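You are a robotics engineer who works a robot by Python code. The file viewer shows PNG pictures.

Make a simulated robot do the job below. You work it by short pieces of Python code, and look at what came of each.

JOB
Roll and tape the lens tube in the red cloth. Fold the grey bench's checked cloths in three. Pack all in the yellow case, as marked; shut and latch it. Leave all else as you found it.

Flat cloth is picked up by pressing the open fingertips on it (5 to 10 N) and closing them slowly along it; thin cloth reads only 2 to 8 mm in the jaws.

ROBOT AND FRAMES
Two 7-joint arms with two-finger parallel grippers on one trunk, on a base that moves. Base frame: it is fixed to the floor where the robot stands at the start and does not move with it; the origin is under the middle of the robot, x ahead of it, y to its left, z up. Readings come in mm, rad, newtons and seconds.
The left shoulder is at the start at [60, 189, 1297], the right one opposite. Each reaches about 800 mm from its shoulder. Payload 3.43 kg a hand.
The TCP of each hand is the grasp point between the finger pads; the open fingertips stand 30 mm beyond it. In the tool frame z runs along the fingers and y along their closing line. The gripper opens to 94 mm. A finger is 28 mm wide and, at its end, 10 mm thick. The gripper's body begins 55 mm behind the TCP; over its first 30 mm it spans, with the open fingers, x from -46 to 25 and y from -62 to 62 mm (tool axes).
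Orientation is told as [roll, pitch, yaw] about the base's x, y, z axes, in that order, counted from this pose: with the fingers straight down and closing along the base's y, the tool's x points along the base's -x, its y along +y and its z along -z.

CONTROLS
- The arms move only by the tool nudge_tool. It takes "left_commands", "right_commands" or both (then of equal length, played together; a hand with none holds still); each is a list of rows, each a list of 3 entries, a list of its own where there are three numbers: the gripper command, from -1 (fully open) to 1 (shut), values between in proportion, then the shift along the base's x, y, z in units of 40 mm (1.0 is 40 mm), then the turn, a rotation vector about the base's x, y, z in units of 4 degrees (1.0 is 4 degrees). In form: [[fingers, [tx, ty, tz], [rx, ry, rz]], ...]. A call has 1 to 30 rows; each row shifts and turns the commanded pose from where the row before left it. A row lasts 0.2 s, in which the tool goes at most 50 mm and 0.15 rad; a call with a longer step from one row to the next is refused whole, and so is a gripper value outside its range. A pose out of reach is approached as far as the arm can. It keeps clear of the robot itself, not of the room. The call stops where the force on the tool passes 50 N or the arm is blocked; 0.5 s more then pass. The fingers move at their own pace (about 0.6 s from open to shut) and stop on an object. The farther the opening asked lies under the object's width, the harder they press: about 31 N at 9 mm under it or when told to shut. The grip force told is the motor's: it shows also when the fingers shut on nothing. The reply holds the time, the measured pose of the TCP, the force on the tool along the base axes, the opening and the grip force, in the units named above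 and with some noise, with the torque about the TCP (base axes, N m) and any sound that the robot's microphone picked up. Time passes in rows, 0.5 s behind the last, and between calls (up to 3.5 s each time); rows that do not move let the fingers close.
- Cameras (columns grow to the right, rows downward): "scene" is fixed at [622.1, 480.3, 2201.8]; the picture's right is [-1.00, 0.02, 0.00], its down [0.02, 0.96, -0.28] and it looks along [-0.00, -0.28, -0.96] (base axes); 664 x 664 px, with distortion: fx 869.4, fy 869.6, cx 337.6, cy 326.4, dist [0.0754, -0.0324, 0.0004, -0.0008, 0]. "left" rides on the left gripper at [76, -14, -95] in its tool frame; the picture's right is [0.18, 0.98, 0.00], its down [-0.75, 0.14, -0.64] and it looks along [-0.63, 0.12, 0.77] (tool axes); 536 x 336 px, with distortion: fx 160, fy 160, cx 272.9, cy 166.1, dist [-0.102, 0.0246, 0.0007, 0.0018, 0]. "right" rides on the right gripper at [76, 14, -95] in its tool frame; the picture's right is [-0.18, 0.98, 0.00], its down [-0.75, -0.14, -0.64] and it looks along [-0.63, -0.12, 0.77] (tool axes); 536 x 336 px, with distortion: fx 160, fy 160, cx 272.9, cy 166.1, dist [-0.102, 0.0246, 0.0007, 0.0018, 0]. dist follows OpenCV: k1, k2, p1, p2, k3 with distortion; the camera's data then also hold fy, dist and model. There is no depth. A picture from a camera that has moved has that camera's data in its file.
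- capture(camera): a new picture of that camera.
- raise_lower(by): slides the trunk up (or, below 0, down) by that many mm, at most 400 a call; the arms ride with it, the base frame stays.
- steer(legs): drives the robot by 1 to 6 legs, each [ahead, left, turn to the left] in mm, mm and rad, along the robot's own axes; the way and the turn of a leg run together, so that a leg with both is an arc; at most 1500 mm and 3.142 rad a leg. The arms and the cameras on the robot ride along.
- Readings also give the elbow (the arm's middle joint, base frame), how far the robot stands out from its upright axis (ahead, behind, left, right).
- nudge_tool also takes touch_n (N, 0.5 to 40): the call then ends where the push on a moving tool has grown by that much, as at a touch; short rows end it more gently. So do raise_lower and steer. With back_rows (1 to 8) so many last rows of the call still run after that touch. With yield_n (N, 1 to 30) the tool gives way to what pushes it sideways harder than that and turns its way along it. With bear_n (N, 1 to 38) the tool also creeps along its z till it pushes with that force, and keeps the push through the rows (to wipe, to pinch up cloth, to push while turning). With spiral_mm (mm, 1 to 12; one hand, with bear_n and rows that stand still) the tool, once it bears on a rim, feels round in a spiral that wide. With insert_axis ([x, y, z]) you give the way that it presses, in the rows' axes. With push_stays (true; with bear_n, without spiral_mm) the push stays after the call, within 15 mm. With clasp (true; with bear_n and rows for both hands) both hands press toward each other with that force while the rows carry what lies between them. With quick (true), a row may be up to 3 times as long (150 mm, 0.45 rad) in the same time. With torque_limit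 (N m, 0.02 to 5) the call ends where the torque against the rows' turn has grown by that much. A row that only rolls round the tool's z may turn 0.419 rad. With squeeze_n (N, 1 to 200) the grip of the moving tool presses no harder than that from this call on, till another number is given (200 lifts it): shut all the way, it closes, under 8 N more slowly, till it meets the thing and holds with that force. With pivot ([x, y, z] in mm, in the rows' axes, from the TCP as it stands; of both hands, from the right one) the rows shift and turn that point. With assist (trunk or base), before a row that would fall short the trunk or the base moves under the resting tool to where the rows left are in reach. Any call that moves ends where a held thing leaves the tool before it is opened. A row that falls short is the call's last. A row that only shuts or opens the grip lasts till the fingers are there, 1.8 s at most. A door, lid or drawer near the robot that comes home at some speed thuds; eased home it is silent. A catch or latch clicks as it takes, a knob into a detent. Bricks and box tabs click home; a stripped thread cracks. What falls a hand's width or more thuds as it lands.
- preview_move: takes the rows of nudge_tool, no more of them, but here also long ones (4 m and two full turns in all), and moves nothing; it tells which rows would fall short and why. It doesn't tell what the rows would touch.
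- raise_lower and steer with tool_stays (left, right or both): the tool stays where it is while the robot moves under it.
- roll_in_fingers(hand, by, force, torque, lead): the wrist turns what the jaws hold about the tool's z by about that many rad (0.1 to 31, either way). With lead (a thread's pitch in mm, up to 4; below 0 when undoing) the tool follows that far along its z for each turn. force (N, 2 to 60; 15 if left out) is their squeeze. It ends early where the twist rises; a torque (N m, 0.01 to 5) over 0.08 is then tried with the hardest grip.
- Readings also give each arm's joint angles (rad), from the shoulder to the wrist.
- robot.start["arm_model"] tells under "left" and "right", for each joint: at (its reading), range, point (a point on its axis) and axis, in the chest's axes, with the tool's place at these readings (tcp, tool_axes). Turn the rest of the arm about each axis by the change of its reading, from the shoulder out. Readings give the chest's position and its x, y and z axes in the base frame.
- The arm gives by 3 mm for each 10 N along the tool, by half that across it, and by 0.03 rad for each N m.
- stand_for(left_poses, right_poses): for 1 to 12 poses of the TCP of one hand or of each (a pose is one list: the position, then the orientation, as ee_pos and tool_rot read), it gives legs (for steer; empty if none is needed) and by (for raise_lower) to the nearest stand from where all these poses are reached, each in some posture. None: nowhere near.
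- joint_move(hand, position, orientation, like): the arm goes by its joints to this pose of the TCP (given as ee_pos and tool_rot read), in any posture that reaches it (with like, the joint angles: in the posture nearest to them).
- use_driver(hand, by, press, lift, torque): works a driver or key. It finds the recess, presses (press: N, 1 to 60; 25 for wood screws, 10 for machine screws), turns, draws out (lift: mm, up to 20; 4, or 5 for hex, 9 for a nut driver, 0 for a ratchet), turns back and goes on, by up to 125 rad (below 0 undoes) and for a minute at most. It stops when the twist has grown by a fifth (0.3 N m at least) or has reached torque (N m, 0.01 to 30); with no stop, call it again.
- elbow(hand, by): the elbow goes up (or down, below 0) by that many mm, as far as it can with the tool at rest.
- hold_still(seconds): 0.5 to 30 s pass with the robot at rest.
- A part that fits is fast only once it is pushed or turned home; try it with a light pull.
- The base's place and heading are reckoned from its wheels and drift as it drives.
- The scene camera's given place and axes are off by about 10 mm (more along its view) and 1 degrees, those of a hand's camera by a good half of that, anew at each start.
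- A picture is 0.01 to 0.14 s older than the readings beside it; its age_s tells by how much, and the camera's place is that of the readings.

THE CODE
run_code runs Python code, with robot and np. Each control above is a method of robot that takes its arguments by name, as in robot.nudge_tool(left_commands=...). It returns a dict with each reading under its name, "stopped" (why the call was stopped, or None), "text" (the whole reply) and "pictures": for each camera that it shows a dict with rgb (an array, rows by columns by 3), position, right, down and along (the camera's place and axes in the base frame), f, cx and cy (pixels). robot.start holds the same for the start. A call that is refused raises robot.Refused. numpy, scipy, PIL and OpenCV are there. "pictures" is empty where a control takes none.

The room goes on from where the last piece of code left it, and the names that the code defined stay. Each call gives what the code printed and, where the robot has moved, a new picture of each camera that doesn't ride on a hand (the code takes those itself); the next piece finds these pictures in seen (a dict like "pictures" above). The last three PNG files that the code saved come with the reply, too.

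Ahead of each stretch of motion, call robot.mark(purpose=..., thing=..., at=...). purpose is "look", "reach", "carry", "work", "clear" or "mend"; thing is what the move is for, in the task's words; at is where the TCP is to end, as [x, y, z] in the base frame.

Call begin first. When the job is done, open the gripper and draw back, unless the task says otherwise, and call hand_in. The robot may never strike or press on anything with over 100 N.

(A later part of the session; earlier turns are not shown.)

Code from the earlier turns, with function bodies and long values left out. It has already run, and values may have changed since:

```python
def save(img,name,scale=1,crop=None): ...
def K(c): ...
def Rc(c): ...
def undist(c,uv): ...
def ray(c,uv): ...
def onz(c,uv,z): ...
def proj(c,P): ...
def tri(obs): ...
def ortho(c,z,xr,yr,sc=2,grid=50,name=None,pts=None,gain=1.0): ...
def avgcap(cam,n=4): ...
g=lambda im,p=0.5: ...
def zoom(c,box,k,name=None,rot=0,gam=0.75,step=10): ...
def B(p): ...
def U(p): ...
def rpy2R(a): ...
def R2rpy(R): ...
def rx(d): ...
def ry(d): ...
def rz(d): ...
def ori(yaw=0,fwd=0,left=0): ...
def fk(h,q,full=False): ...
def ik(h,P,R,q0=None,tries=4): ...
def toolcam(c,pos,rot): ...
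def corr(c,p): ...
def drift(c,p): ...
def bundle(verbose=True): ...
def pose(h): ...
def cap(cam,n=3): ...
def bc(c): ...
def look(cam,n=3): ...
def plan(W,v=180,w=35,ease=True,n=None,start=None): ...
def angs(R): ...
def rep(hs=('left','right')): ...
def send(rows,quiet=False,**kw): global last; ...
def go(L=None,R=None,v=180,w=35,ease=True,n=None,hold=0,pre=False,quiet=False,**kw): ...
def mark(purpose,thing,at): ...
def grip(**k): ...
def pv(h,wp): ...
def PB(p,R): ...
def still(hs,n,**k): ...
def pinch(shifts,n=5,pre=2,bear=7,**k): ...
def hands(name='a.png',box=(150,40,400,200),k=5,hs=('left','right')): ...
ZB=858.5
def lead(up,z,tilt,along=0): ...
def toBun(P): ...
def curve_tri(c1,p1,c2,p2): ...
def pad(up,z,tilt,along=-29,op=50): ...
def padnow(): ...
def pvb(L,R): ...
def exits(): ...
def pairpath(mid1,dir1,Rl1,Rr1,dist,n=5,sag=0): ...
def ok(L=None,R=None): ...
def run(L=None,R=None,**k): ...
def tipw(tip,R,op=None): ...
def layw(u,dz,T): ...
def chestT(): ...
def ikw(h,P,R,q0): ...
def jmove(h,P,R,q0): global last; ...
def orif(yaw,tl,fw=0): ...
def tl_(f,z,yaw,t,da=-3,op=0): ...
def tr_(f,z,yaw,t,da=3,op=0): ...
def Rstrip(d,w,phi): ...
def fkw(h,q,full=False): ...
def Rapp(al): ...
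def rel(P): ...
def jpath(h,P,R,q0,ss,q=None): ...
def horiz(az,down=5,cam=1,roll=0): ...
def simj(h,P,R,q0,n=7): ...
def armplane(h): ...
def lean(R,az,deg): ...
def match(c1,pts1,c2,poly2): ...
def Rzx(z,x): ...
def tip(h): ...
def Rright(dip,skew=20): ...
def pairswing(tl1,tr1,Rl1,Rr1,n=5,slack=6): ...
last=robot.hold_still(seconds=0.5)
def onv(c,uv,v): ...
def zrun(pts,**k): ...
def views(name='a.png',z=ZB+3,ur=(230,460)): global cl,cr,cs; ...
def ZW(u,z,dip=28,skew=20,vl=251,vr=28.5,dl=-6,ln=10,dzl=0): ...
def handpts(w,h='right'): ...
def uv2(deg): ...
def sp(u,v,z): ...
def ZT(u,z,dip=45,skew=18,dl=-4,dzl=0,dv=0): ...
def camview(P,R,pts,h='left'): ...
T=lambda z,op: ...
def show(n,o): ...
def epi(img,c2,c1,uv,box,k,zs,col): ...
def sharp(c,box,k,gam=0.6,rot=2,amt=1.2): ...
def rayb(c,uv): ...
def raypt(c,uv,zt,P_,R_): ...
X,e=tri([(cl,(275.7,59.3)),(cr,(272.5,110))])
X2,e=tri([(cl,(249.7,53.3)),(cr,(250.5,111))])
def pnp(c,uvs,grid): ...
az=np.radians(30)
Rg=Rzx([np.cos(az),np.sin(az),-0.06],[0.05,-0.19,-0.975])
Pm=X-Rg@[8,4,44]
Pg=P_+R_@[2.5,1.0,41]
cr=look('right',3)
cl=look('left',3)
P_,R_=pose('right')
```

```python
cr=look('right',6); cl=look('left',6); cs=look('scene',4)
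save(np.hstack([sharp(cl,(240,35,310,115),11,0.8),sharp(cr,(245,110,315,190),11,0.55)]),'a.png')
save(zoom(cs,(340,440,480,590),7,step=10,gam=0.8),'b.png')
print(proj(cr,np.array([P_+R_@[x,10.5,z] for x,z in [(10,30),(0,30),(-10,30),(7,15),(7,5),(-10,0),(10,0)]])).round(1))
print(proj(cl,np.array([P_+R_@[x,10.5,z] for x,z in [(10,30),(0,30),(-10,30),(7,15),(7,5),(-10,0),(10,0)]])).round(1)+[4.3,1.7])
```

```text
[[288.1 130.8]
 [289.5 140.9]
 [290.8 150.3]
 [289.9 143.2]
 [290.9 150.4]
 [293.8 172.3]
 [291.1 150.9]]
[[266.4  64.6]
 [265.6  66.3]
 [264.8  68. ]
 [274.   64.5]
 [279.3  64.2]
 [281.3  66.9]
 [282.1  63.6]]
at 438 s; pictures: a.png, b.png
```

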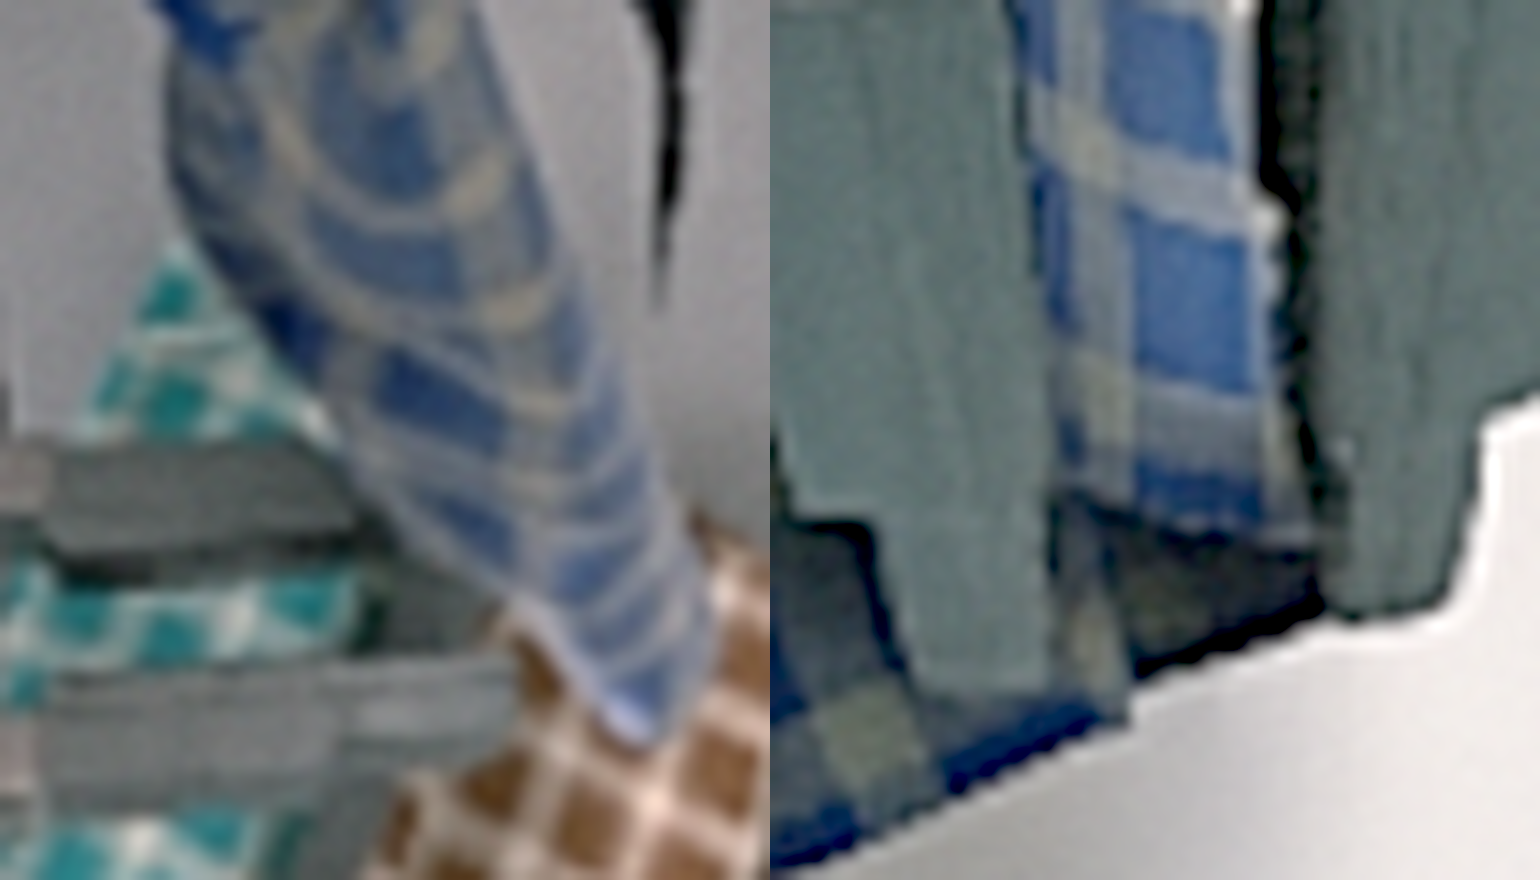

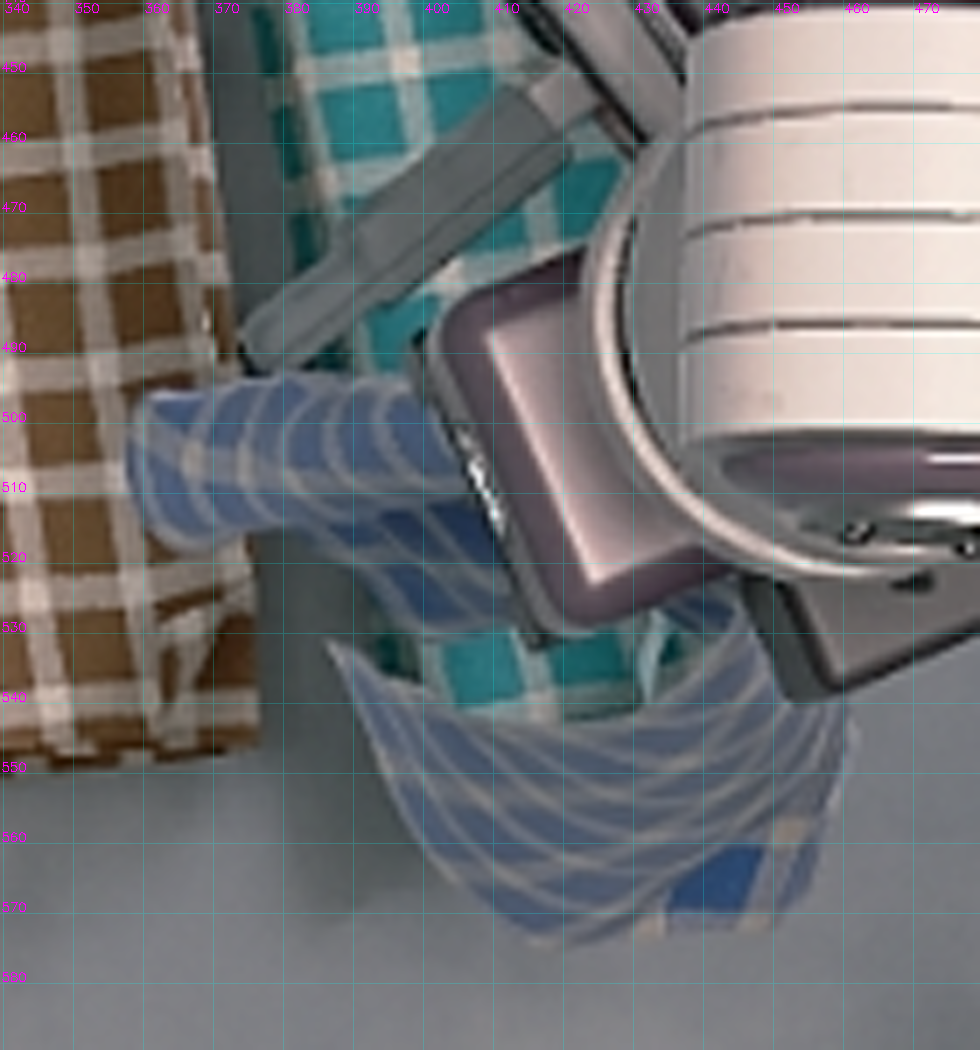

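```python
Pb=P_+R_@[0,0,-37]
mark('mend','blue checked cloth',Pb)
run(R=[(Pb,R_,28)],v=45)
last=robot.hold_still(seconds=1.5)
cr=look('right',6); cl=look('left',6)
save(np.hstack([zoom(cl,(240,25,330,115),9,rot=2,step=10,gam=0.8),zoom(cr,(230,85,320,175),9,rot=2,step=10,gam=0.6)]),'a.png')
```

```text
right p [ 223.2  192.8 1007. ] yaw/fwd/left [95.  59.9 83.4] F [-0.3 -0.7  1.2] open 27.4 grip 0.0
t 439.4 stopped: None [] [("right joints allow a turn about the tool's z of", [3.142, -2.793])]
at 442 s; pictures: scene, a.png
```

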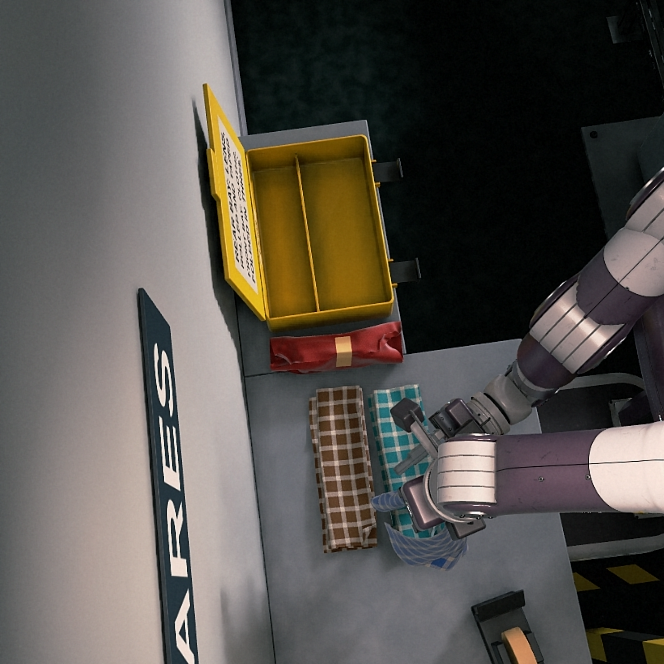

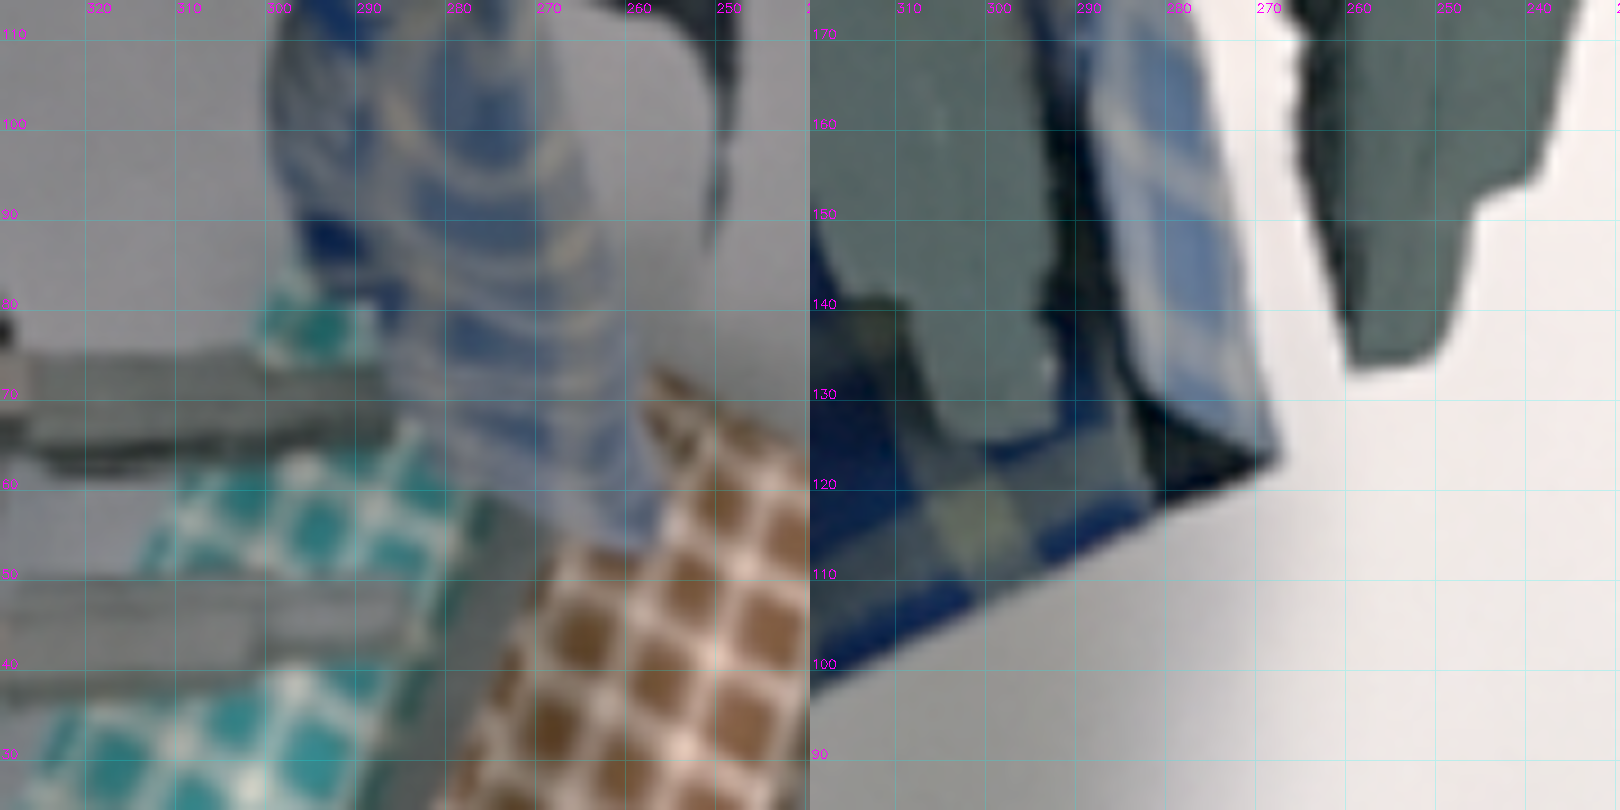

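```python
cr=look('right',6); cl=look('left',6)
P_,R_=pose('right')
print(proj(cl,np.array([P_+R_@[x,y,z] for x,y,z in [(-10,13.7,30),(-10,23.7,30),(-10,-13.7,30),(-10,-23.7,30)]])).round(1))
print(proj(cr,np.array([P_+R_@[x,y,z] for x,y,z in [(10,13.7,30),(10,23.7,30),(10,-13.7,30),(10,-23.7,30),(14,13.7,30),(-14,13.7,30)]])).round(1))
X,e=tri([(cl,(281-4.3,63-1.7)),(cr,(283,131))]); print(X,e,((X-P_)@R_).round(1))
for uv in [(283,131),(286,142),(288.5,158),(300.5,116),(283,125)]:
    print(uv,[((raypt(cr,uv,zt,P_,R_)-P_)@R_).round(1).tolist() for zt in (30,40,50,60,70)])
save(np.hstack([sharp(cl,(250,40,310,110),12,0.8),sharp(cr,(255,100,325,170),12,0.5)]),'a.png')
```

```text
[[281.2  66.6]
 [281.4  72.4]
 [280.4  49.5]
 [280.1  42.7]]
[[291.9 130.2]
 [303.9 128.5]
 [260.  135.2]
 [248.7 137.1]
 [291.4 125.9]
 [294.6 153.4]]
[253.7 217.3 998. ] [1.3, 1.3] [ 5.5  7.2 38.9]
(283, 131) [[10.6, 6.2, 30.0], [5.4, 5.9, 40.0], [0.3, 5.6, 50.0], [-4.9, 5.3, 60.0], [-10.1, 5.0, 70.0]]
(286, 142) [[-0.5, 7.4, 30.0], [-6.5, 7.1, 40.0], [-12.6, 6.9, 50.0], [-18.7, 6.7, 60.0], [-24.7, 6.4, 70.0]]
(288.5, 158) [[-18.3, 7.5, 30.0], [-25.8, 7.3, 40.0], [-33.3, 7.0, 50.0], [-40.9, 6.8, 60.0], [-48.4, 6.6, 70.0]]
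(300.5, 116) [[21.3, 21.7, 30.0], [17.0, 22.7, 40.0], [12.8, 23.6, 50.0], [8.5, 24.6, 60.0], [4.2, 25.5, 70.0]]
(283, 125) [[16.0, 7.0, 30.0], [11.2, 6.7, 40.0], [6.5, 6.5, 50.0], [1.8, 6.2, 60.0], [-2.9, 6.0, 70.0]]
at 442 s; pictures: a.png
```

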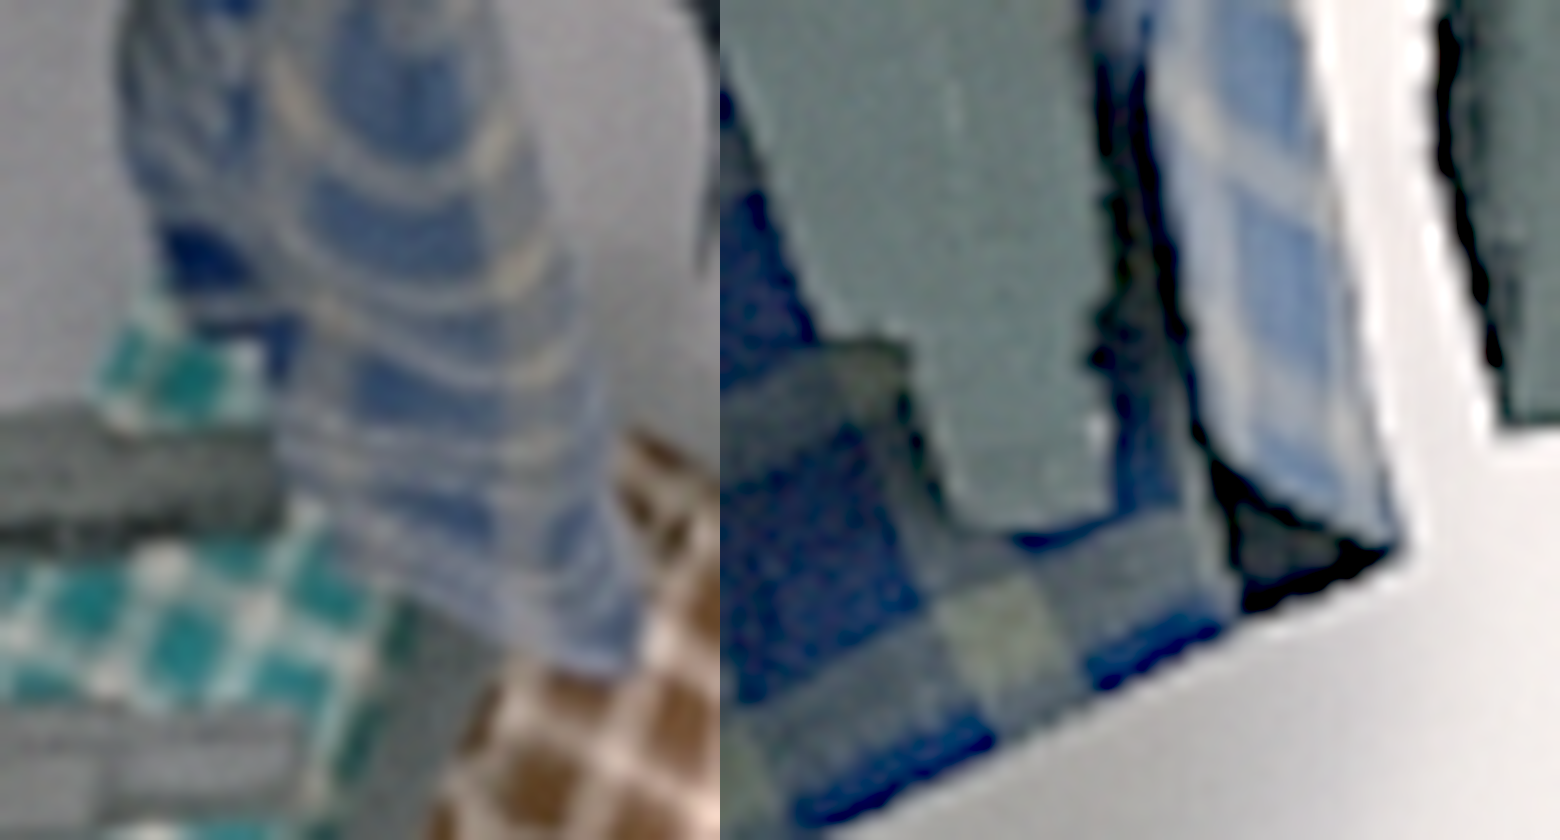

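```python
Pg=P_+R_@[0,-9,27]
mark('reach','blue checked cloth',Pg)
run(R=[(P_+R_@[0,0,15],R_,28),(Pg,R_,28)],v=28)
cr=look('right',4); cl=look('left',4)
save(np.hstack([sharp(cl,(240,35,310,115),11,0.8),sharp(cr,(245,110,315,190),11,0.55)]),'a.png')
```

```text
right p [ 251.   198.6 1007.5] yaw/fwd/left [95.  59.8 83.4] F [-0.3 -0.8  1.4] open 27.4 grip 0.0
t 443.8 stopped: None [] [("right joints allow a turn about the tool's z of", [3.142, -2.793])]
at 444 s; pictures: scene, a.png
```

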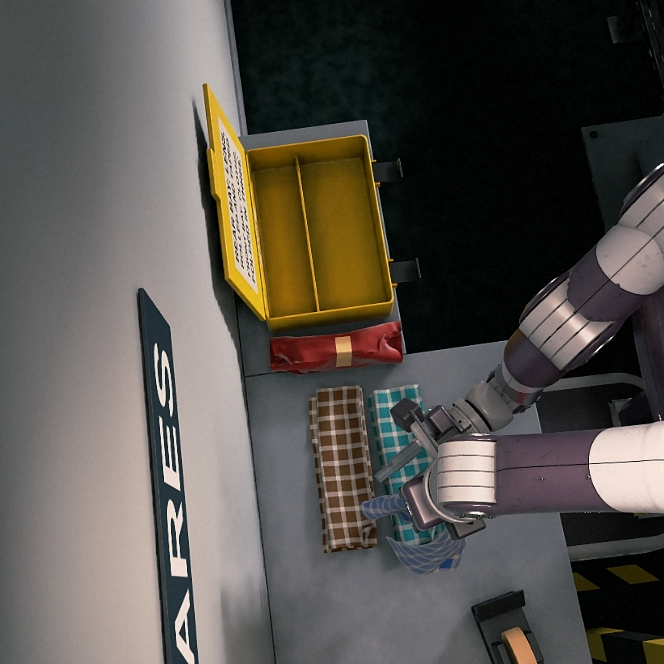

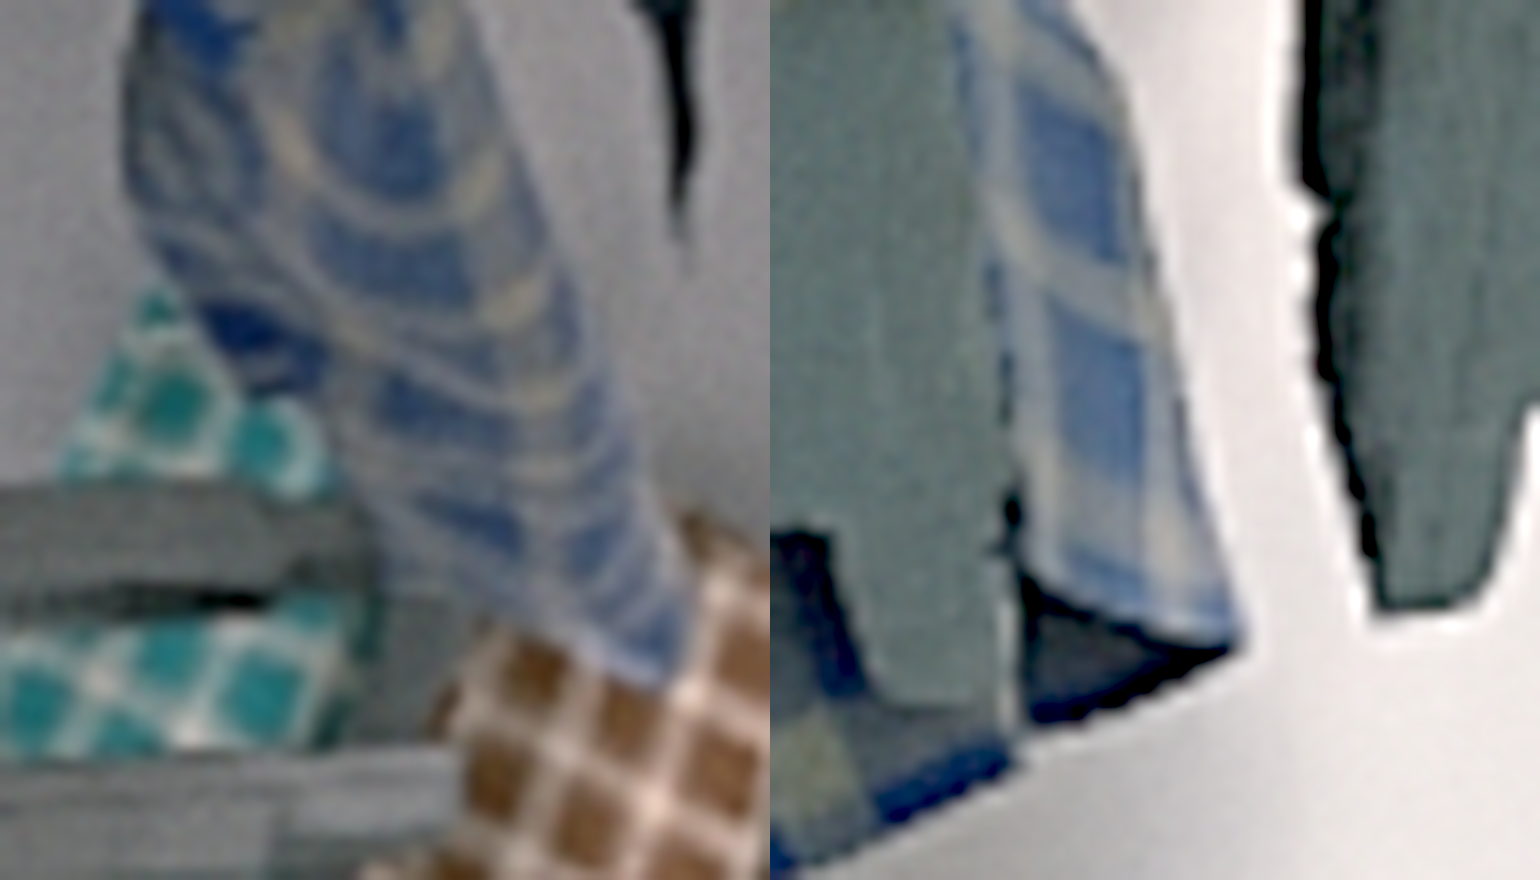

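```python
P_,R_=pose('right')
go(R=[(P_+R_@[1,3,6],R_,0)],n=4,ease=False,hold=2)
cr=look('right',4); cl=look('left',4)
save(np.hstack([sharp(cl,(240,35,310,115),11,0.8),sharp(cr,(245,110,315,190),11,0.55)]),'a.png')
```

```text
right p [ 254.6  204.3 1004.5] yaw/fwd/left [95.8 60.  84. ] F [-0.3 -0.7  1.1] open 2.0 grip 30.7
t 445.5 stopped: None [] [('left_mean force', [0.63, 0.43, 0.12]), ('right_mean force', [-0.15, -0.7, 1.27]), ("right joints allow a turn about the tool's z of", [3.142, -2.793])]
at 448 s; pictures: scene, a.png
```

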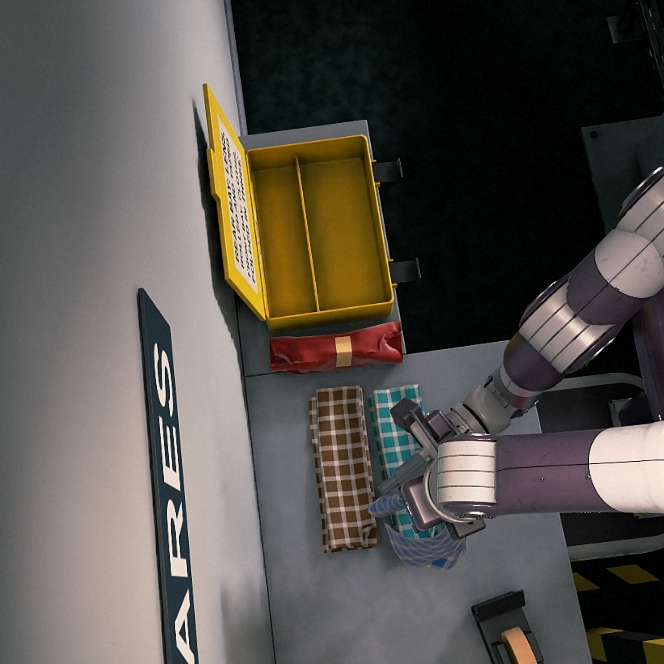

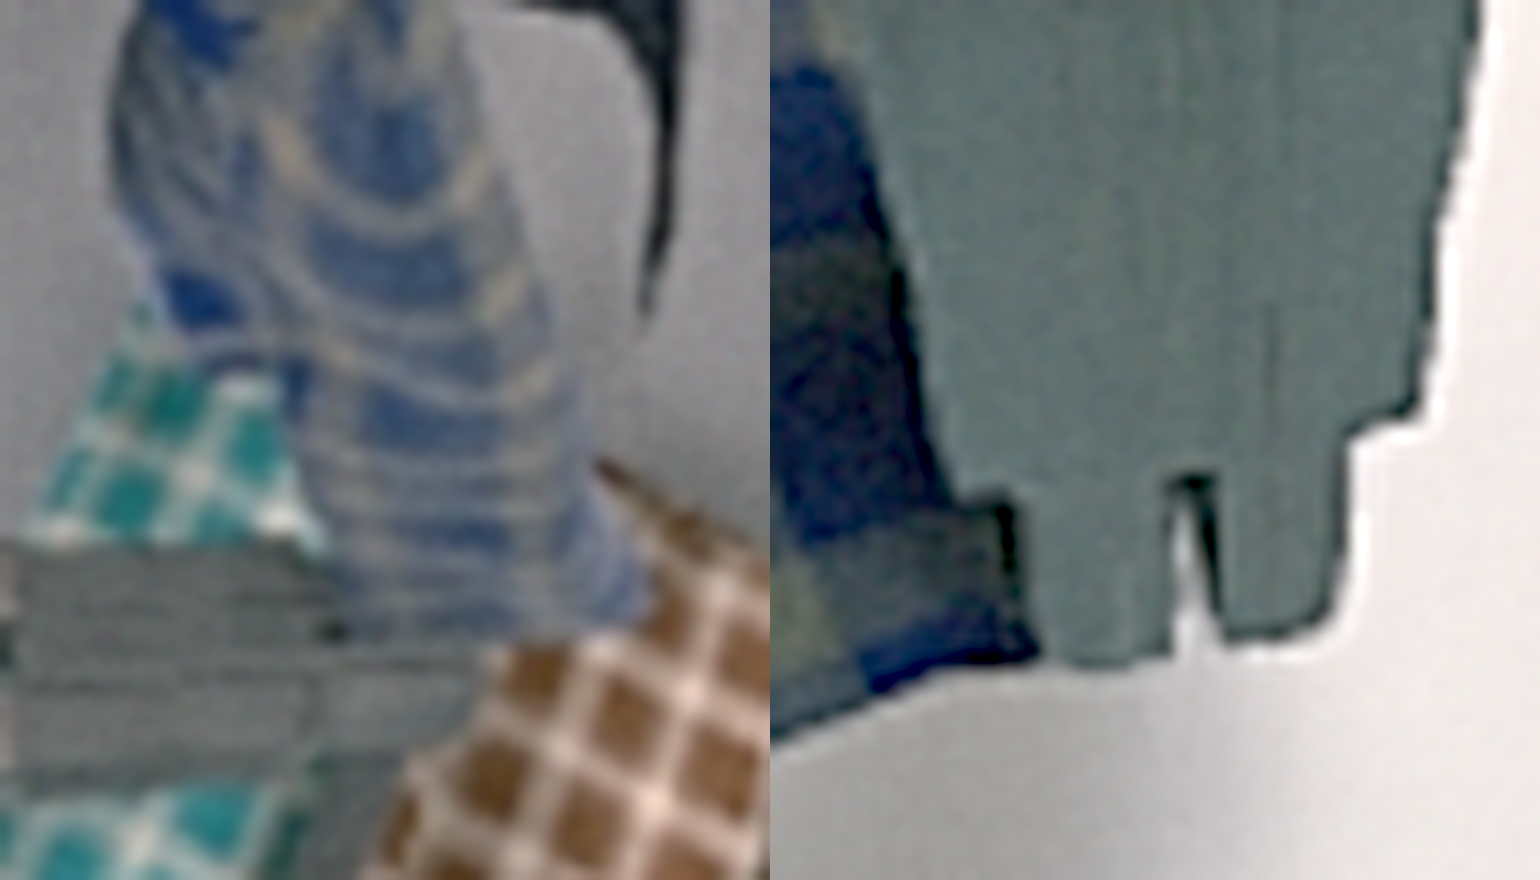

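```python
print(tip('left'),tip('right'),np.linalg.norm(tip('left')-tip('right')))
print({k:last[k] for k in last if 'stand' in k or 'chest' in k or 'base' in k or 'trunk' in k})
Lw,Rw=pairswing((196,251,ZB+250),(200,37,ZB+256),lean(ori(45),-10,3),Rright(45,18))
print(ok(Lw,Rw))
for dip in (45,60):
    pts=[ZT(168,232,dip),ZT(122,200,dip),ZT(82,146,dip),ZT(104,126,dip),ZT(175,62,dip),ZT(121,18,62,10)]
    W=[ZW(*p) for p in pts]
    print(dip,ok(Lw+[w[0] for w in W],Rw+[w[1] for w in W]))
cs=look('scene',2)
print(onz(cs,(583,127),10),onz(cs,(600,255),10),onz(cs,(664,120),10))
```

```text
[ 229.83405806  255.25701398 1215.64290026] [ 280.5632102   219.21979628 1002.92657436] 221.6311423021403
{'trunk travel left (down, up)': [-891.0, 99.0], 'stands out': [500.0, 240.0, 260.0, 280.0], 'chest position': [96.4, 225.4, 1318.9], 'chest axes': [[0.9941, 0.1087, -0.0016], [-0.1087, 0.9941, -0.0006], [0.0015, 0.0007, 1.0]]}
0.2 [ 220.  266. 1204.] [ 267.  172. 1015.] e in right tool [-0.99  0.12 -0.11] left [-0.44  0.15 -0.89]
0.4 [ 213.  271. 1187.] [ 252.  129. 1034.] e in right tool [-0.99  0.14 -0.03] left [-0.63  0.25 -0.73]
0.6 [ 206.  271. 1164.] [ 236.   91. 1057.] e in right tool [-0.99  0.13  0.08] left [-0.75  0.41 -0.52]
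0.8 [ 201.  265. 1137.] [ 218.   60. 1085.] e in right tool [-0.98  0.09  0.19] left [-0.77  0.58 -0.26]
1.0 [ 196.  251. 1108.] [ 200.   37. 1114.] e in right tool [-0.95  0.03  0.32] left [-0.69  0.72  0.02]
True
PREVIEW: 19 right hand would fall short: row 12, 13 (row 12: the arm would meet the robot's body; short by 26.0 mm and 0.0 rad; another posture of the arm reaches the last pose; with assist the robot looks for a place from which the rows are in reach)
45 False
PREVIEW: 21 right hand would fall short: row 16 (row 16: the arm would meet the robot's body; short by 28.0 mm and 0.0 rad; another posture of the arm reaches the last pose; with assist the robot looks for a place from which the rows are in reach)
60 False
[-474.31805068 -823.62850825   10.        ] [-441.13433841 -437.73540385   10.        ] [-700.91916132 -812.80066469   10.        ]
at 448 s; pictures: scene
```

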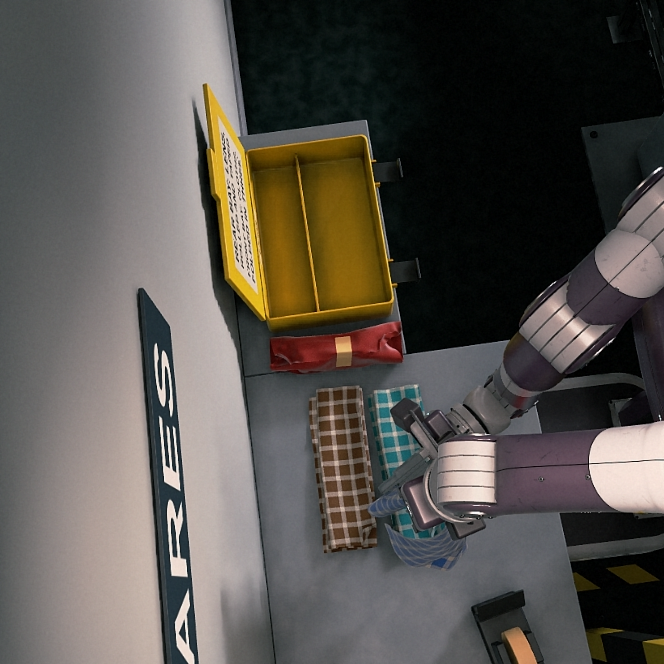

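```python
Lw,Rw=pairswing((274,251,ZB+252),(278,37,ZB+258),lean(ori(45),-10,3),Rright(45,18))
mark('work','blue checked cloth',Rw[-1][0])
run(L=Lw,R=Rw,v=110,w=30)
print(last['left_joint angles'],last['right_joint angles'])
cr=look('right',4); cl=look('left',4); cs=look('scene',3)
save(np.hstack([zoom(cl,(100,0,440,260),2.5.__trunc__()+1,rot=2,step=50,gam=0.7)[:, :900],zoom(cr,(150,0,450,260),3,rot=2,step=50,gam=0.7)]),'a.png')
```

```text
0.2 [ 236.  266. 1205.] [ 283.  172. 1015.] e in right tool [-0.99  0.12 -0.11] left [-0.44  0.15 -0.89]
0.4 [ 244.  271. 1187.] [ 283.  129. 1035.] e in right tool [-0.99  0.14 -0.03] left [-0.63  0.25 -0.73]
0.6 [ 253.  271. 1165.] [ 282.   91. 1059.] e in right tool [-0.99  0.13  0.08] left [-0.75  0.41 -0.52]
0.8 [ 263.  265. 1139.] [ 281.   60. 1086.] e in right tool [-0.98  0.09  0.19] left [-0.77  0.58 -0.26]
1.0 [ 274.  251. 1110.] [ 278.   37. 1116.] e in right tool [-0.95  0.03  0.32] left [-0.69  0.72  0.02]
left p [ 272.2  250.4 1139.8] yaw/fwd/left [45.2  2.9 -0.5] F [0.8 0.2 0.6] open 2.0 grip 31.7
right p [ 258.3   27.  1136.9] yaw/fwd/left [107.   41.8  24.2] F [0.  0.1 0.6] open 2.0 grip 31.2
t 450.7 stopped: None [] [("right joints allow a turn about the tool's z of", [4.189, -2.269]), ("left joints allow a turn about the tool's z of", [3.84, -1.92])]
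[-0.162, 0.541, 0.297, 1.634, 0.0, 0.618, 0.963] [-0.075, 0.099, 0.939, 1.827, -0.506, -0.576, -1.094]
at 452 s; pictures: scene, a.png
```

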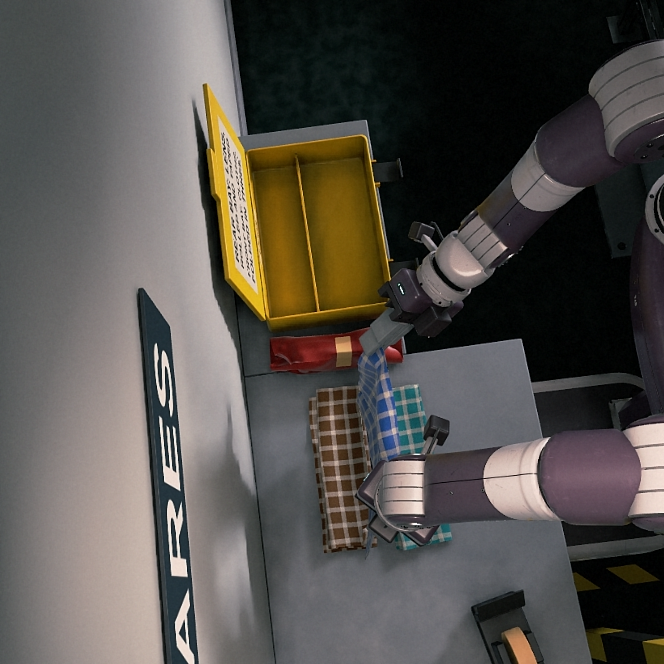

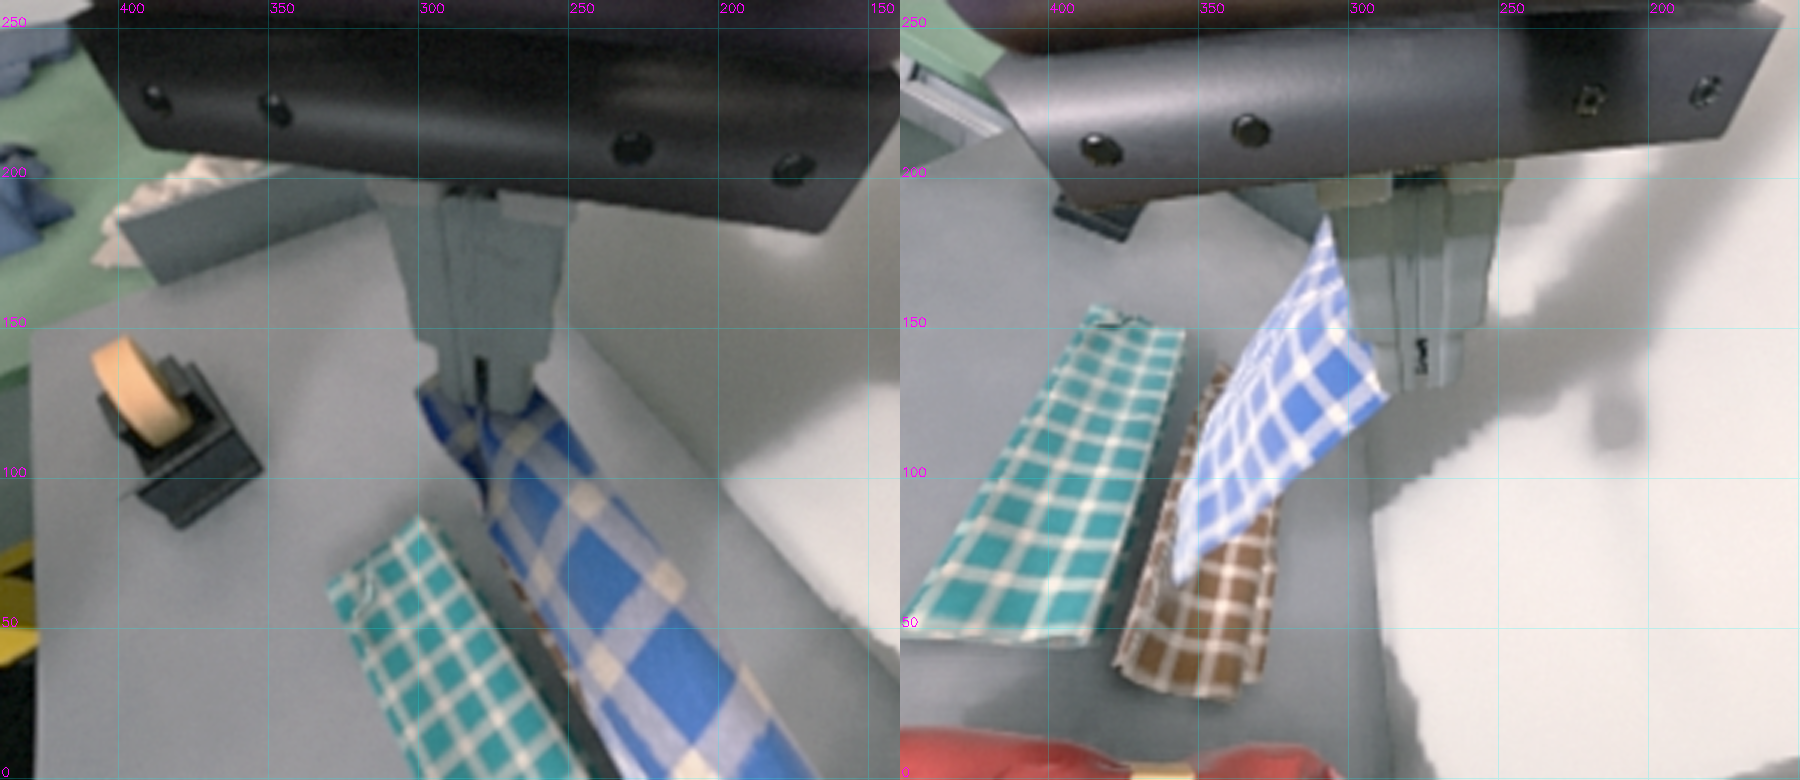

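```python
cr=look('right',5); cl=look('left',5); cs=look('scene',4)
save(np.hstack([zoom(cl,(130,0,330,170),5,rot=2,step=20,gam=0.8),zoom(cr,(250,40,390,210),5,rot=2,step=20,gam=1.1)]),'a.png')
save(zoom(cs,(320,320,460,570),4,step=20,gam=0.8),'b.png')
print(tip('left'),tip('right'))
for nm,Q in [('ltip',tip('left')+[7,10,0]),('rtip',tip('right')),('C',tip('right')+[12,-20,-210]),('D',tip('left')+[14,30,-200])]:
    print(nm,proj(cr,np.array([Q])).round(),proj(cl,np.array([Q])).round(),proj(cs,np.array([Q])).round())
```

```text
[ 273.68326142  250.17073348 1109.83994319] [ 278.31231487   36.12653137 1116.50551997]
ltip [[295. 210.]] [[275. 149.]] [[390. 518.]]
rtip [[280. 142.]] [[-122124. -161223.]] [[367. 346.]]
C [[373.  30.]] [[ 160. -100.]] [[356. 371.]]
D [[340. 151.]] [[281.  99.]] [[381. 544.]]
at 452 s; pictures: a.png, b.png
```

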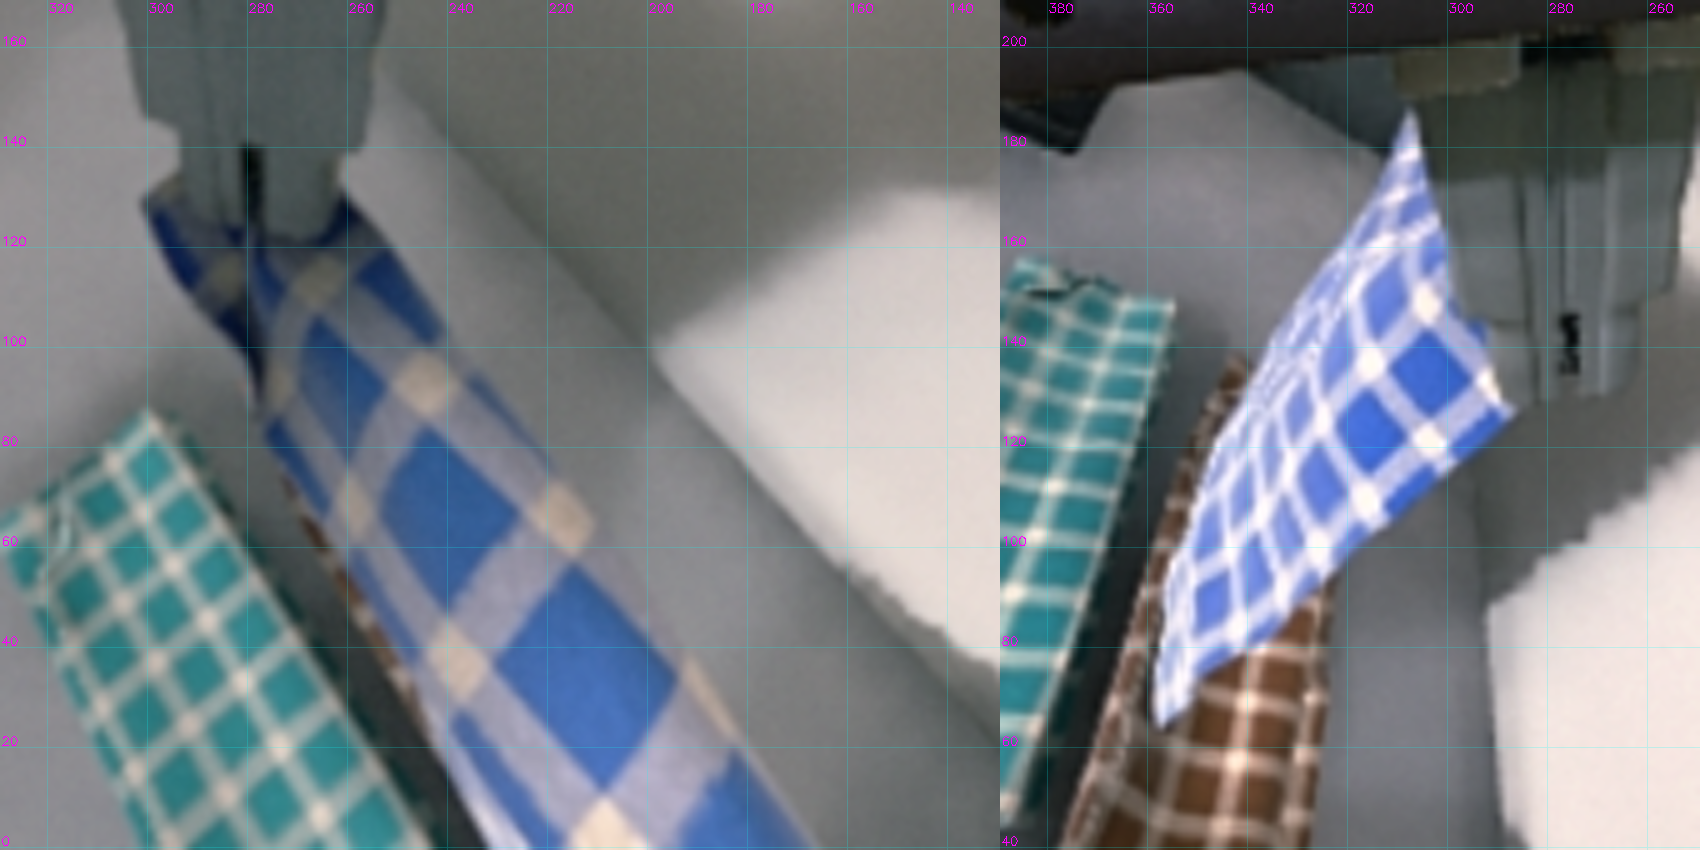

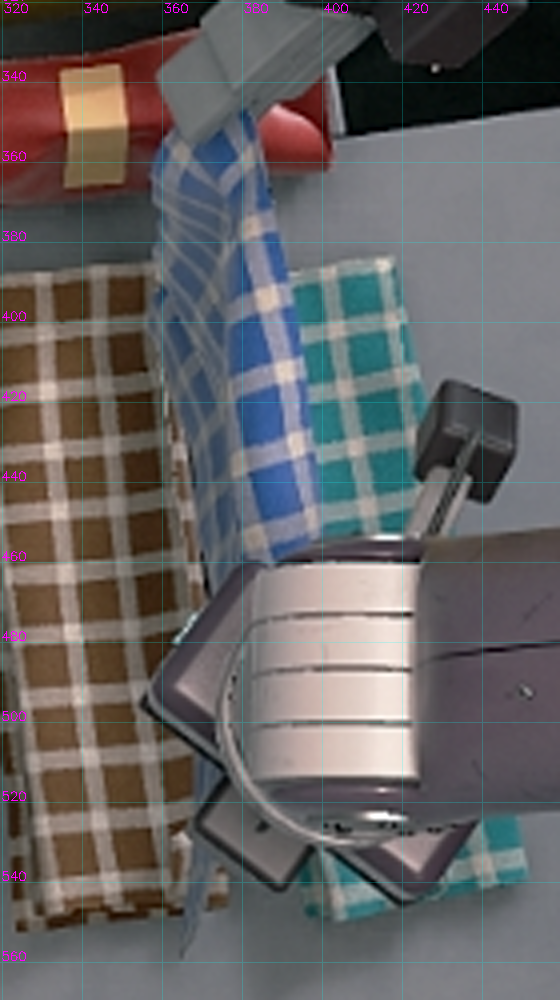

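```python
print('C',match(cr,[(357,64)],cs,[(358,360),(356.5,385),(357,403),(361,420),(366,440),(370,465)]))
print('D',match(cs,[(364.5,559)],cr,[(358,80),(352,105),(346,122),(338,138),(330,150),(318,166),(307,187)]))
for z in (890,900,910,920,930): print(z,onz(cr,(357,64),z).round(),proj(cs,np.array([onz(cr,(357,64),z)-[3,5,0]])).round(),onz(cs,(364.5,559),z).round(),proj(cr,np.array([onz(cs,(364.5,559),z)+[3,5,0]])).round())
save(sharp(cr,(280,55,370,195),8,1.4),'a.png')
```

```text
(357, 64) [357. 391.] (array([293.7,  53.4, 926.3]), [0.0, 0.0])
C [[293.7  53.4 926.3]]
(364.5, 559) [322. 160.] (array([315.7, 299.5, 949.9]), [0.0, 0.0])
D [[315.7 299.5 949.9]]
890 [306.  71. 890.] [[352. 405.]] [314. 298. 890.] [[333. 147.]]
900 [303.  66. 900.] [[353. 400.]] [315. 298. 900.] [[331. 149.]]
910 [299.  62. 910.] [[355. 396.]] [315. 298. 910.] [[329. 151.]]
920 [296.  57. 920.] [[357. 391.]] [315. 299. 920.] [[327. 154.]]
930 [292.  52. 930.] [[359. 386.]] [315. 299. 930.] [[325. 156.]]
at 452 s; pictures: a.png
```

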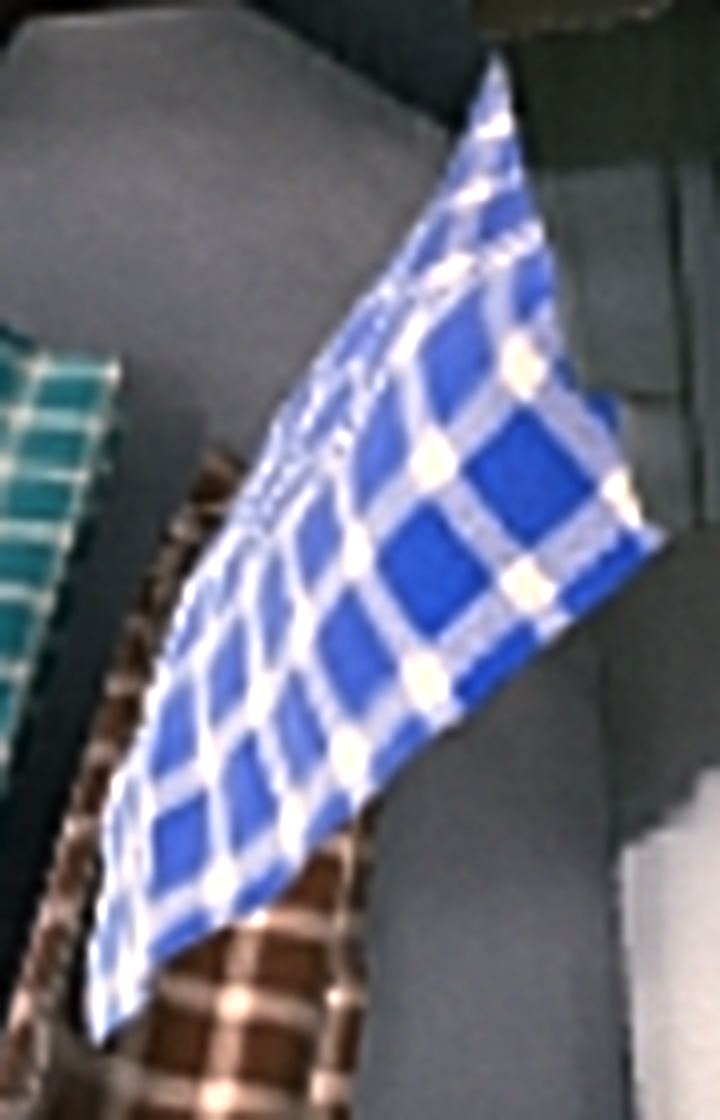

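```python
def ZB2(u,z,dl=-4,dzl=0,dip=45,skew=18,vr=39,D=224):
    dv=np.sqrt(D**2-(dl+7)**2-dzl**2)-10
    return (u,z,dip,skew,vr+dv,vr,dl,3,dzl)
mark('carry','blue checked cloth',(168,27,1137))
last=robot.steer(legs=[[-90,0,0]]); rep()
print(tip('left'),tip('right'),last['chest position'])
```

```text
left p [ 180.4  251.9 1140.3] yaw/fwd/left [45.4  3.  -0.6] F [0.3 0.1 0.2] open 2.0 grip 31.1
right p [ 166.7   28.  1137.7] yaw/fwd/left [106.9  42.   24.4] F [-0.  -0.1  0.5] open 2.0 grip 31.1
t 453.5 stopped: None [] []
[ 181.91329843  251.54834037 1110.34163722] [ 186.725928     37.20303343 1117.38674186] [4.8, 214.8, 1318.9]
at 454 s; pictures: scene
```

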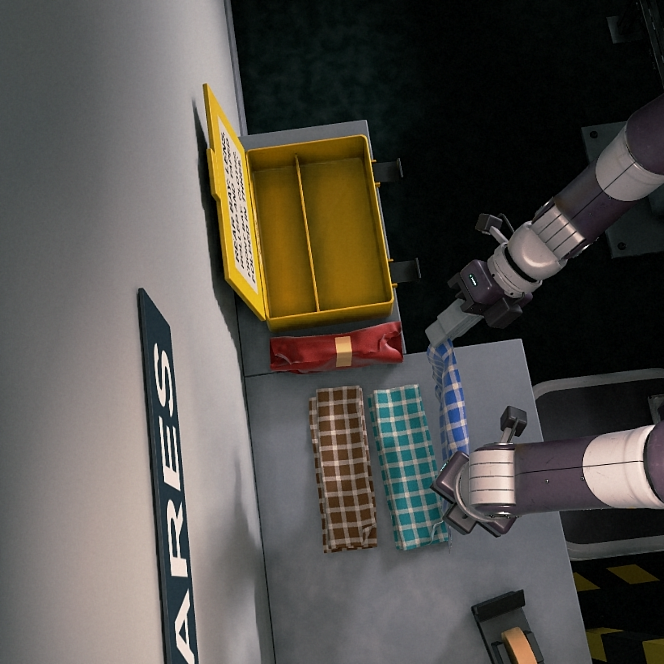

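```python
mark('work','blue checked cloth',(150,28,1125))
zrun([ZB2(166,246,dl=-14,dzl=-32)],v=45,quiet=True)
last=robot.hold_still(seconds=1.5); rep()
cr=look('right',5); cl=look('left',5); cs=look('scene',4)
save(np.hstack([zoom(cl,(180,0,340,170),5,rot=2,step=20,gam=0.8),zoom(cr,(260,20,400,190),5,rot=2,step=20,gam=1.1)]),'a.png')
save(zoom(cs,(400,320,540,570),4,step=20,gam=0.8),'b.png')
print(tip('left'),tip('right'))
```

```text
left p [ 151.9  251.2 1102. ] yaw/fwd/left [45.   2.9 -0.5] F [0.7 0.  0.2] open 2.0 grip 31.0
right p [ 147.    29.9 1124.1] yaw/fwd/left [107.2  42.3  24.5] F [0.1 0.2 0.5] open 2.0 grip 30.9
t 458.1 stopped: None [] [('left_mean force', [0.72, -0.03, 0.22]), ('right_mean force', [0.02, 0.07, 0.54])]
[ 153.38044843  250.89748564 1072.0390591 ] [ 167.15774489   39.04703785 1103.9169462 ]
at 458 s; pictures: scene, a.png, b.png
```

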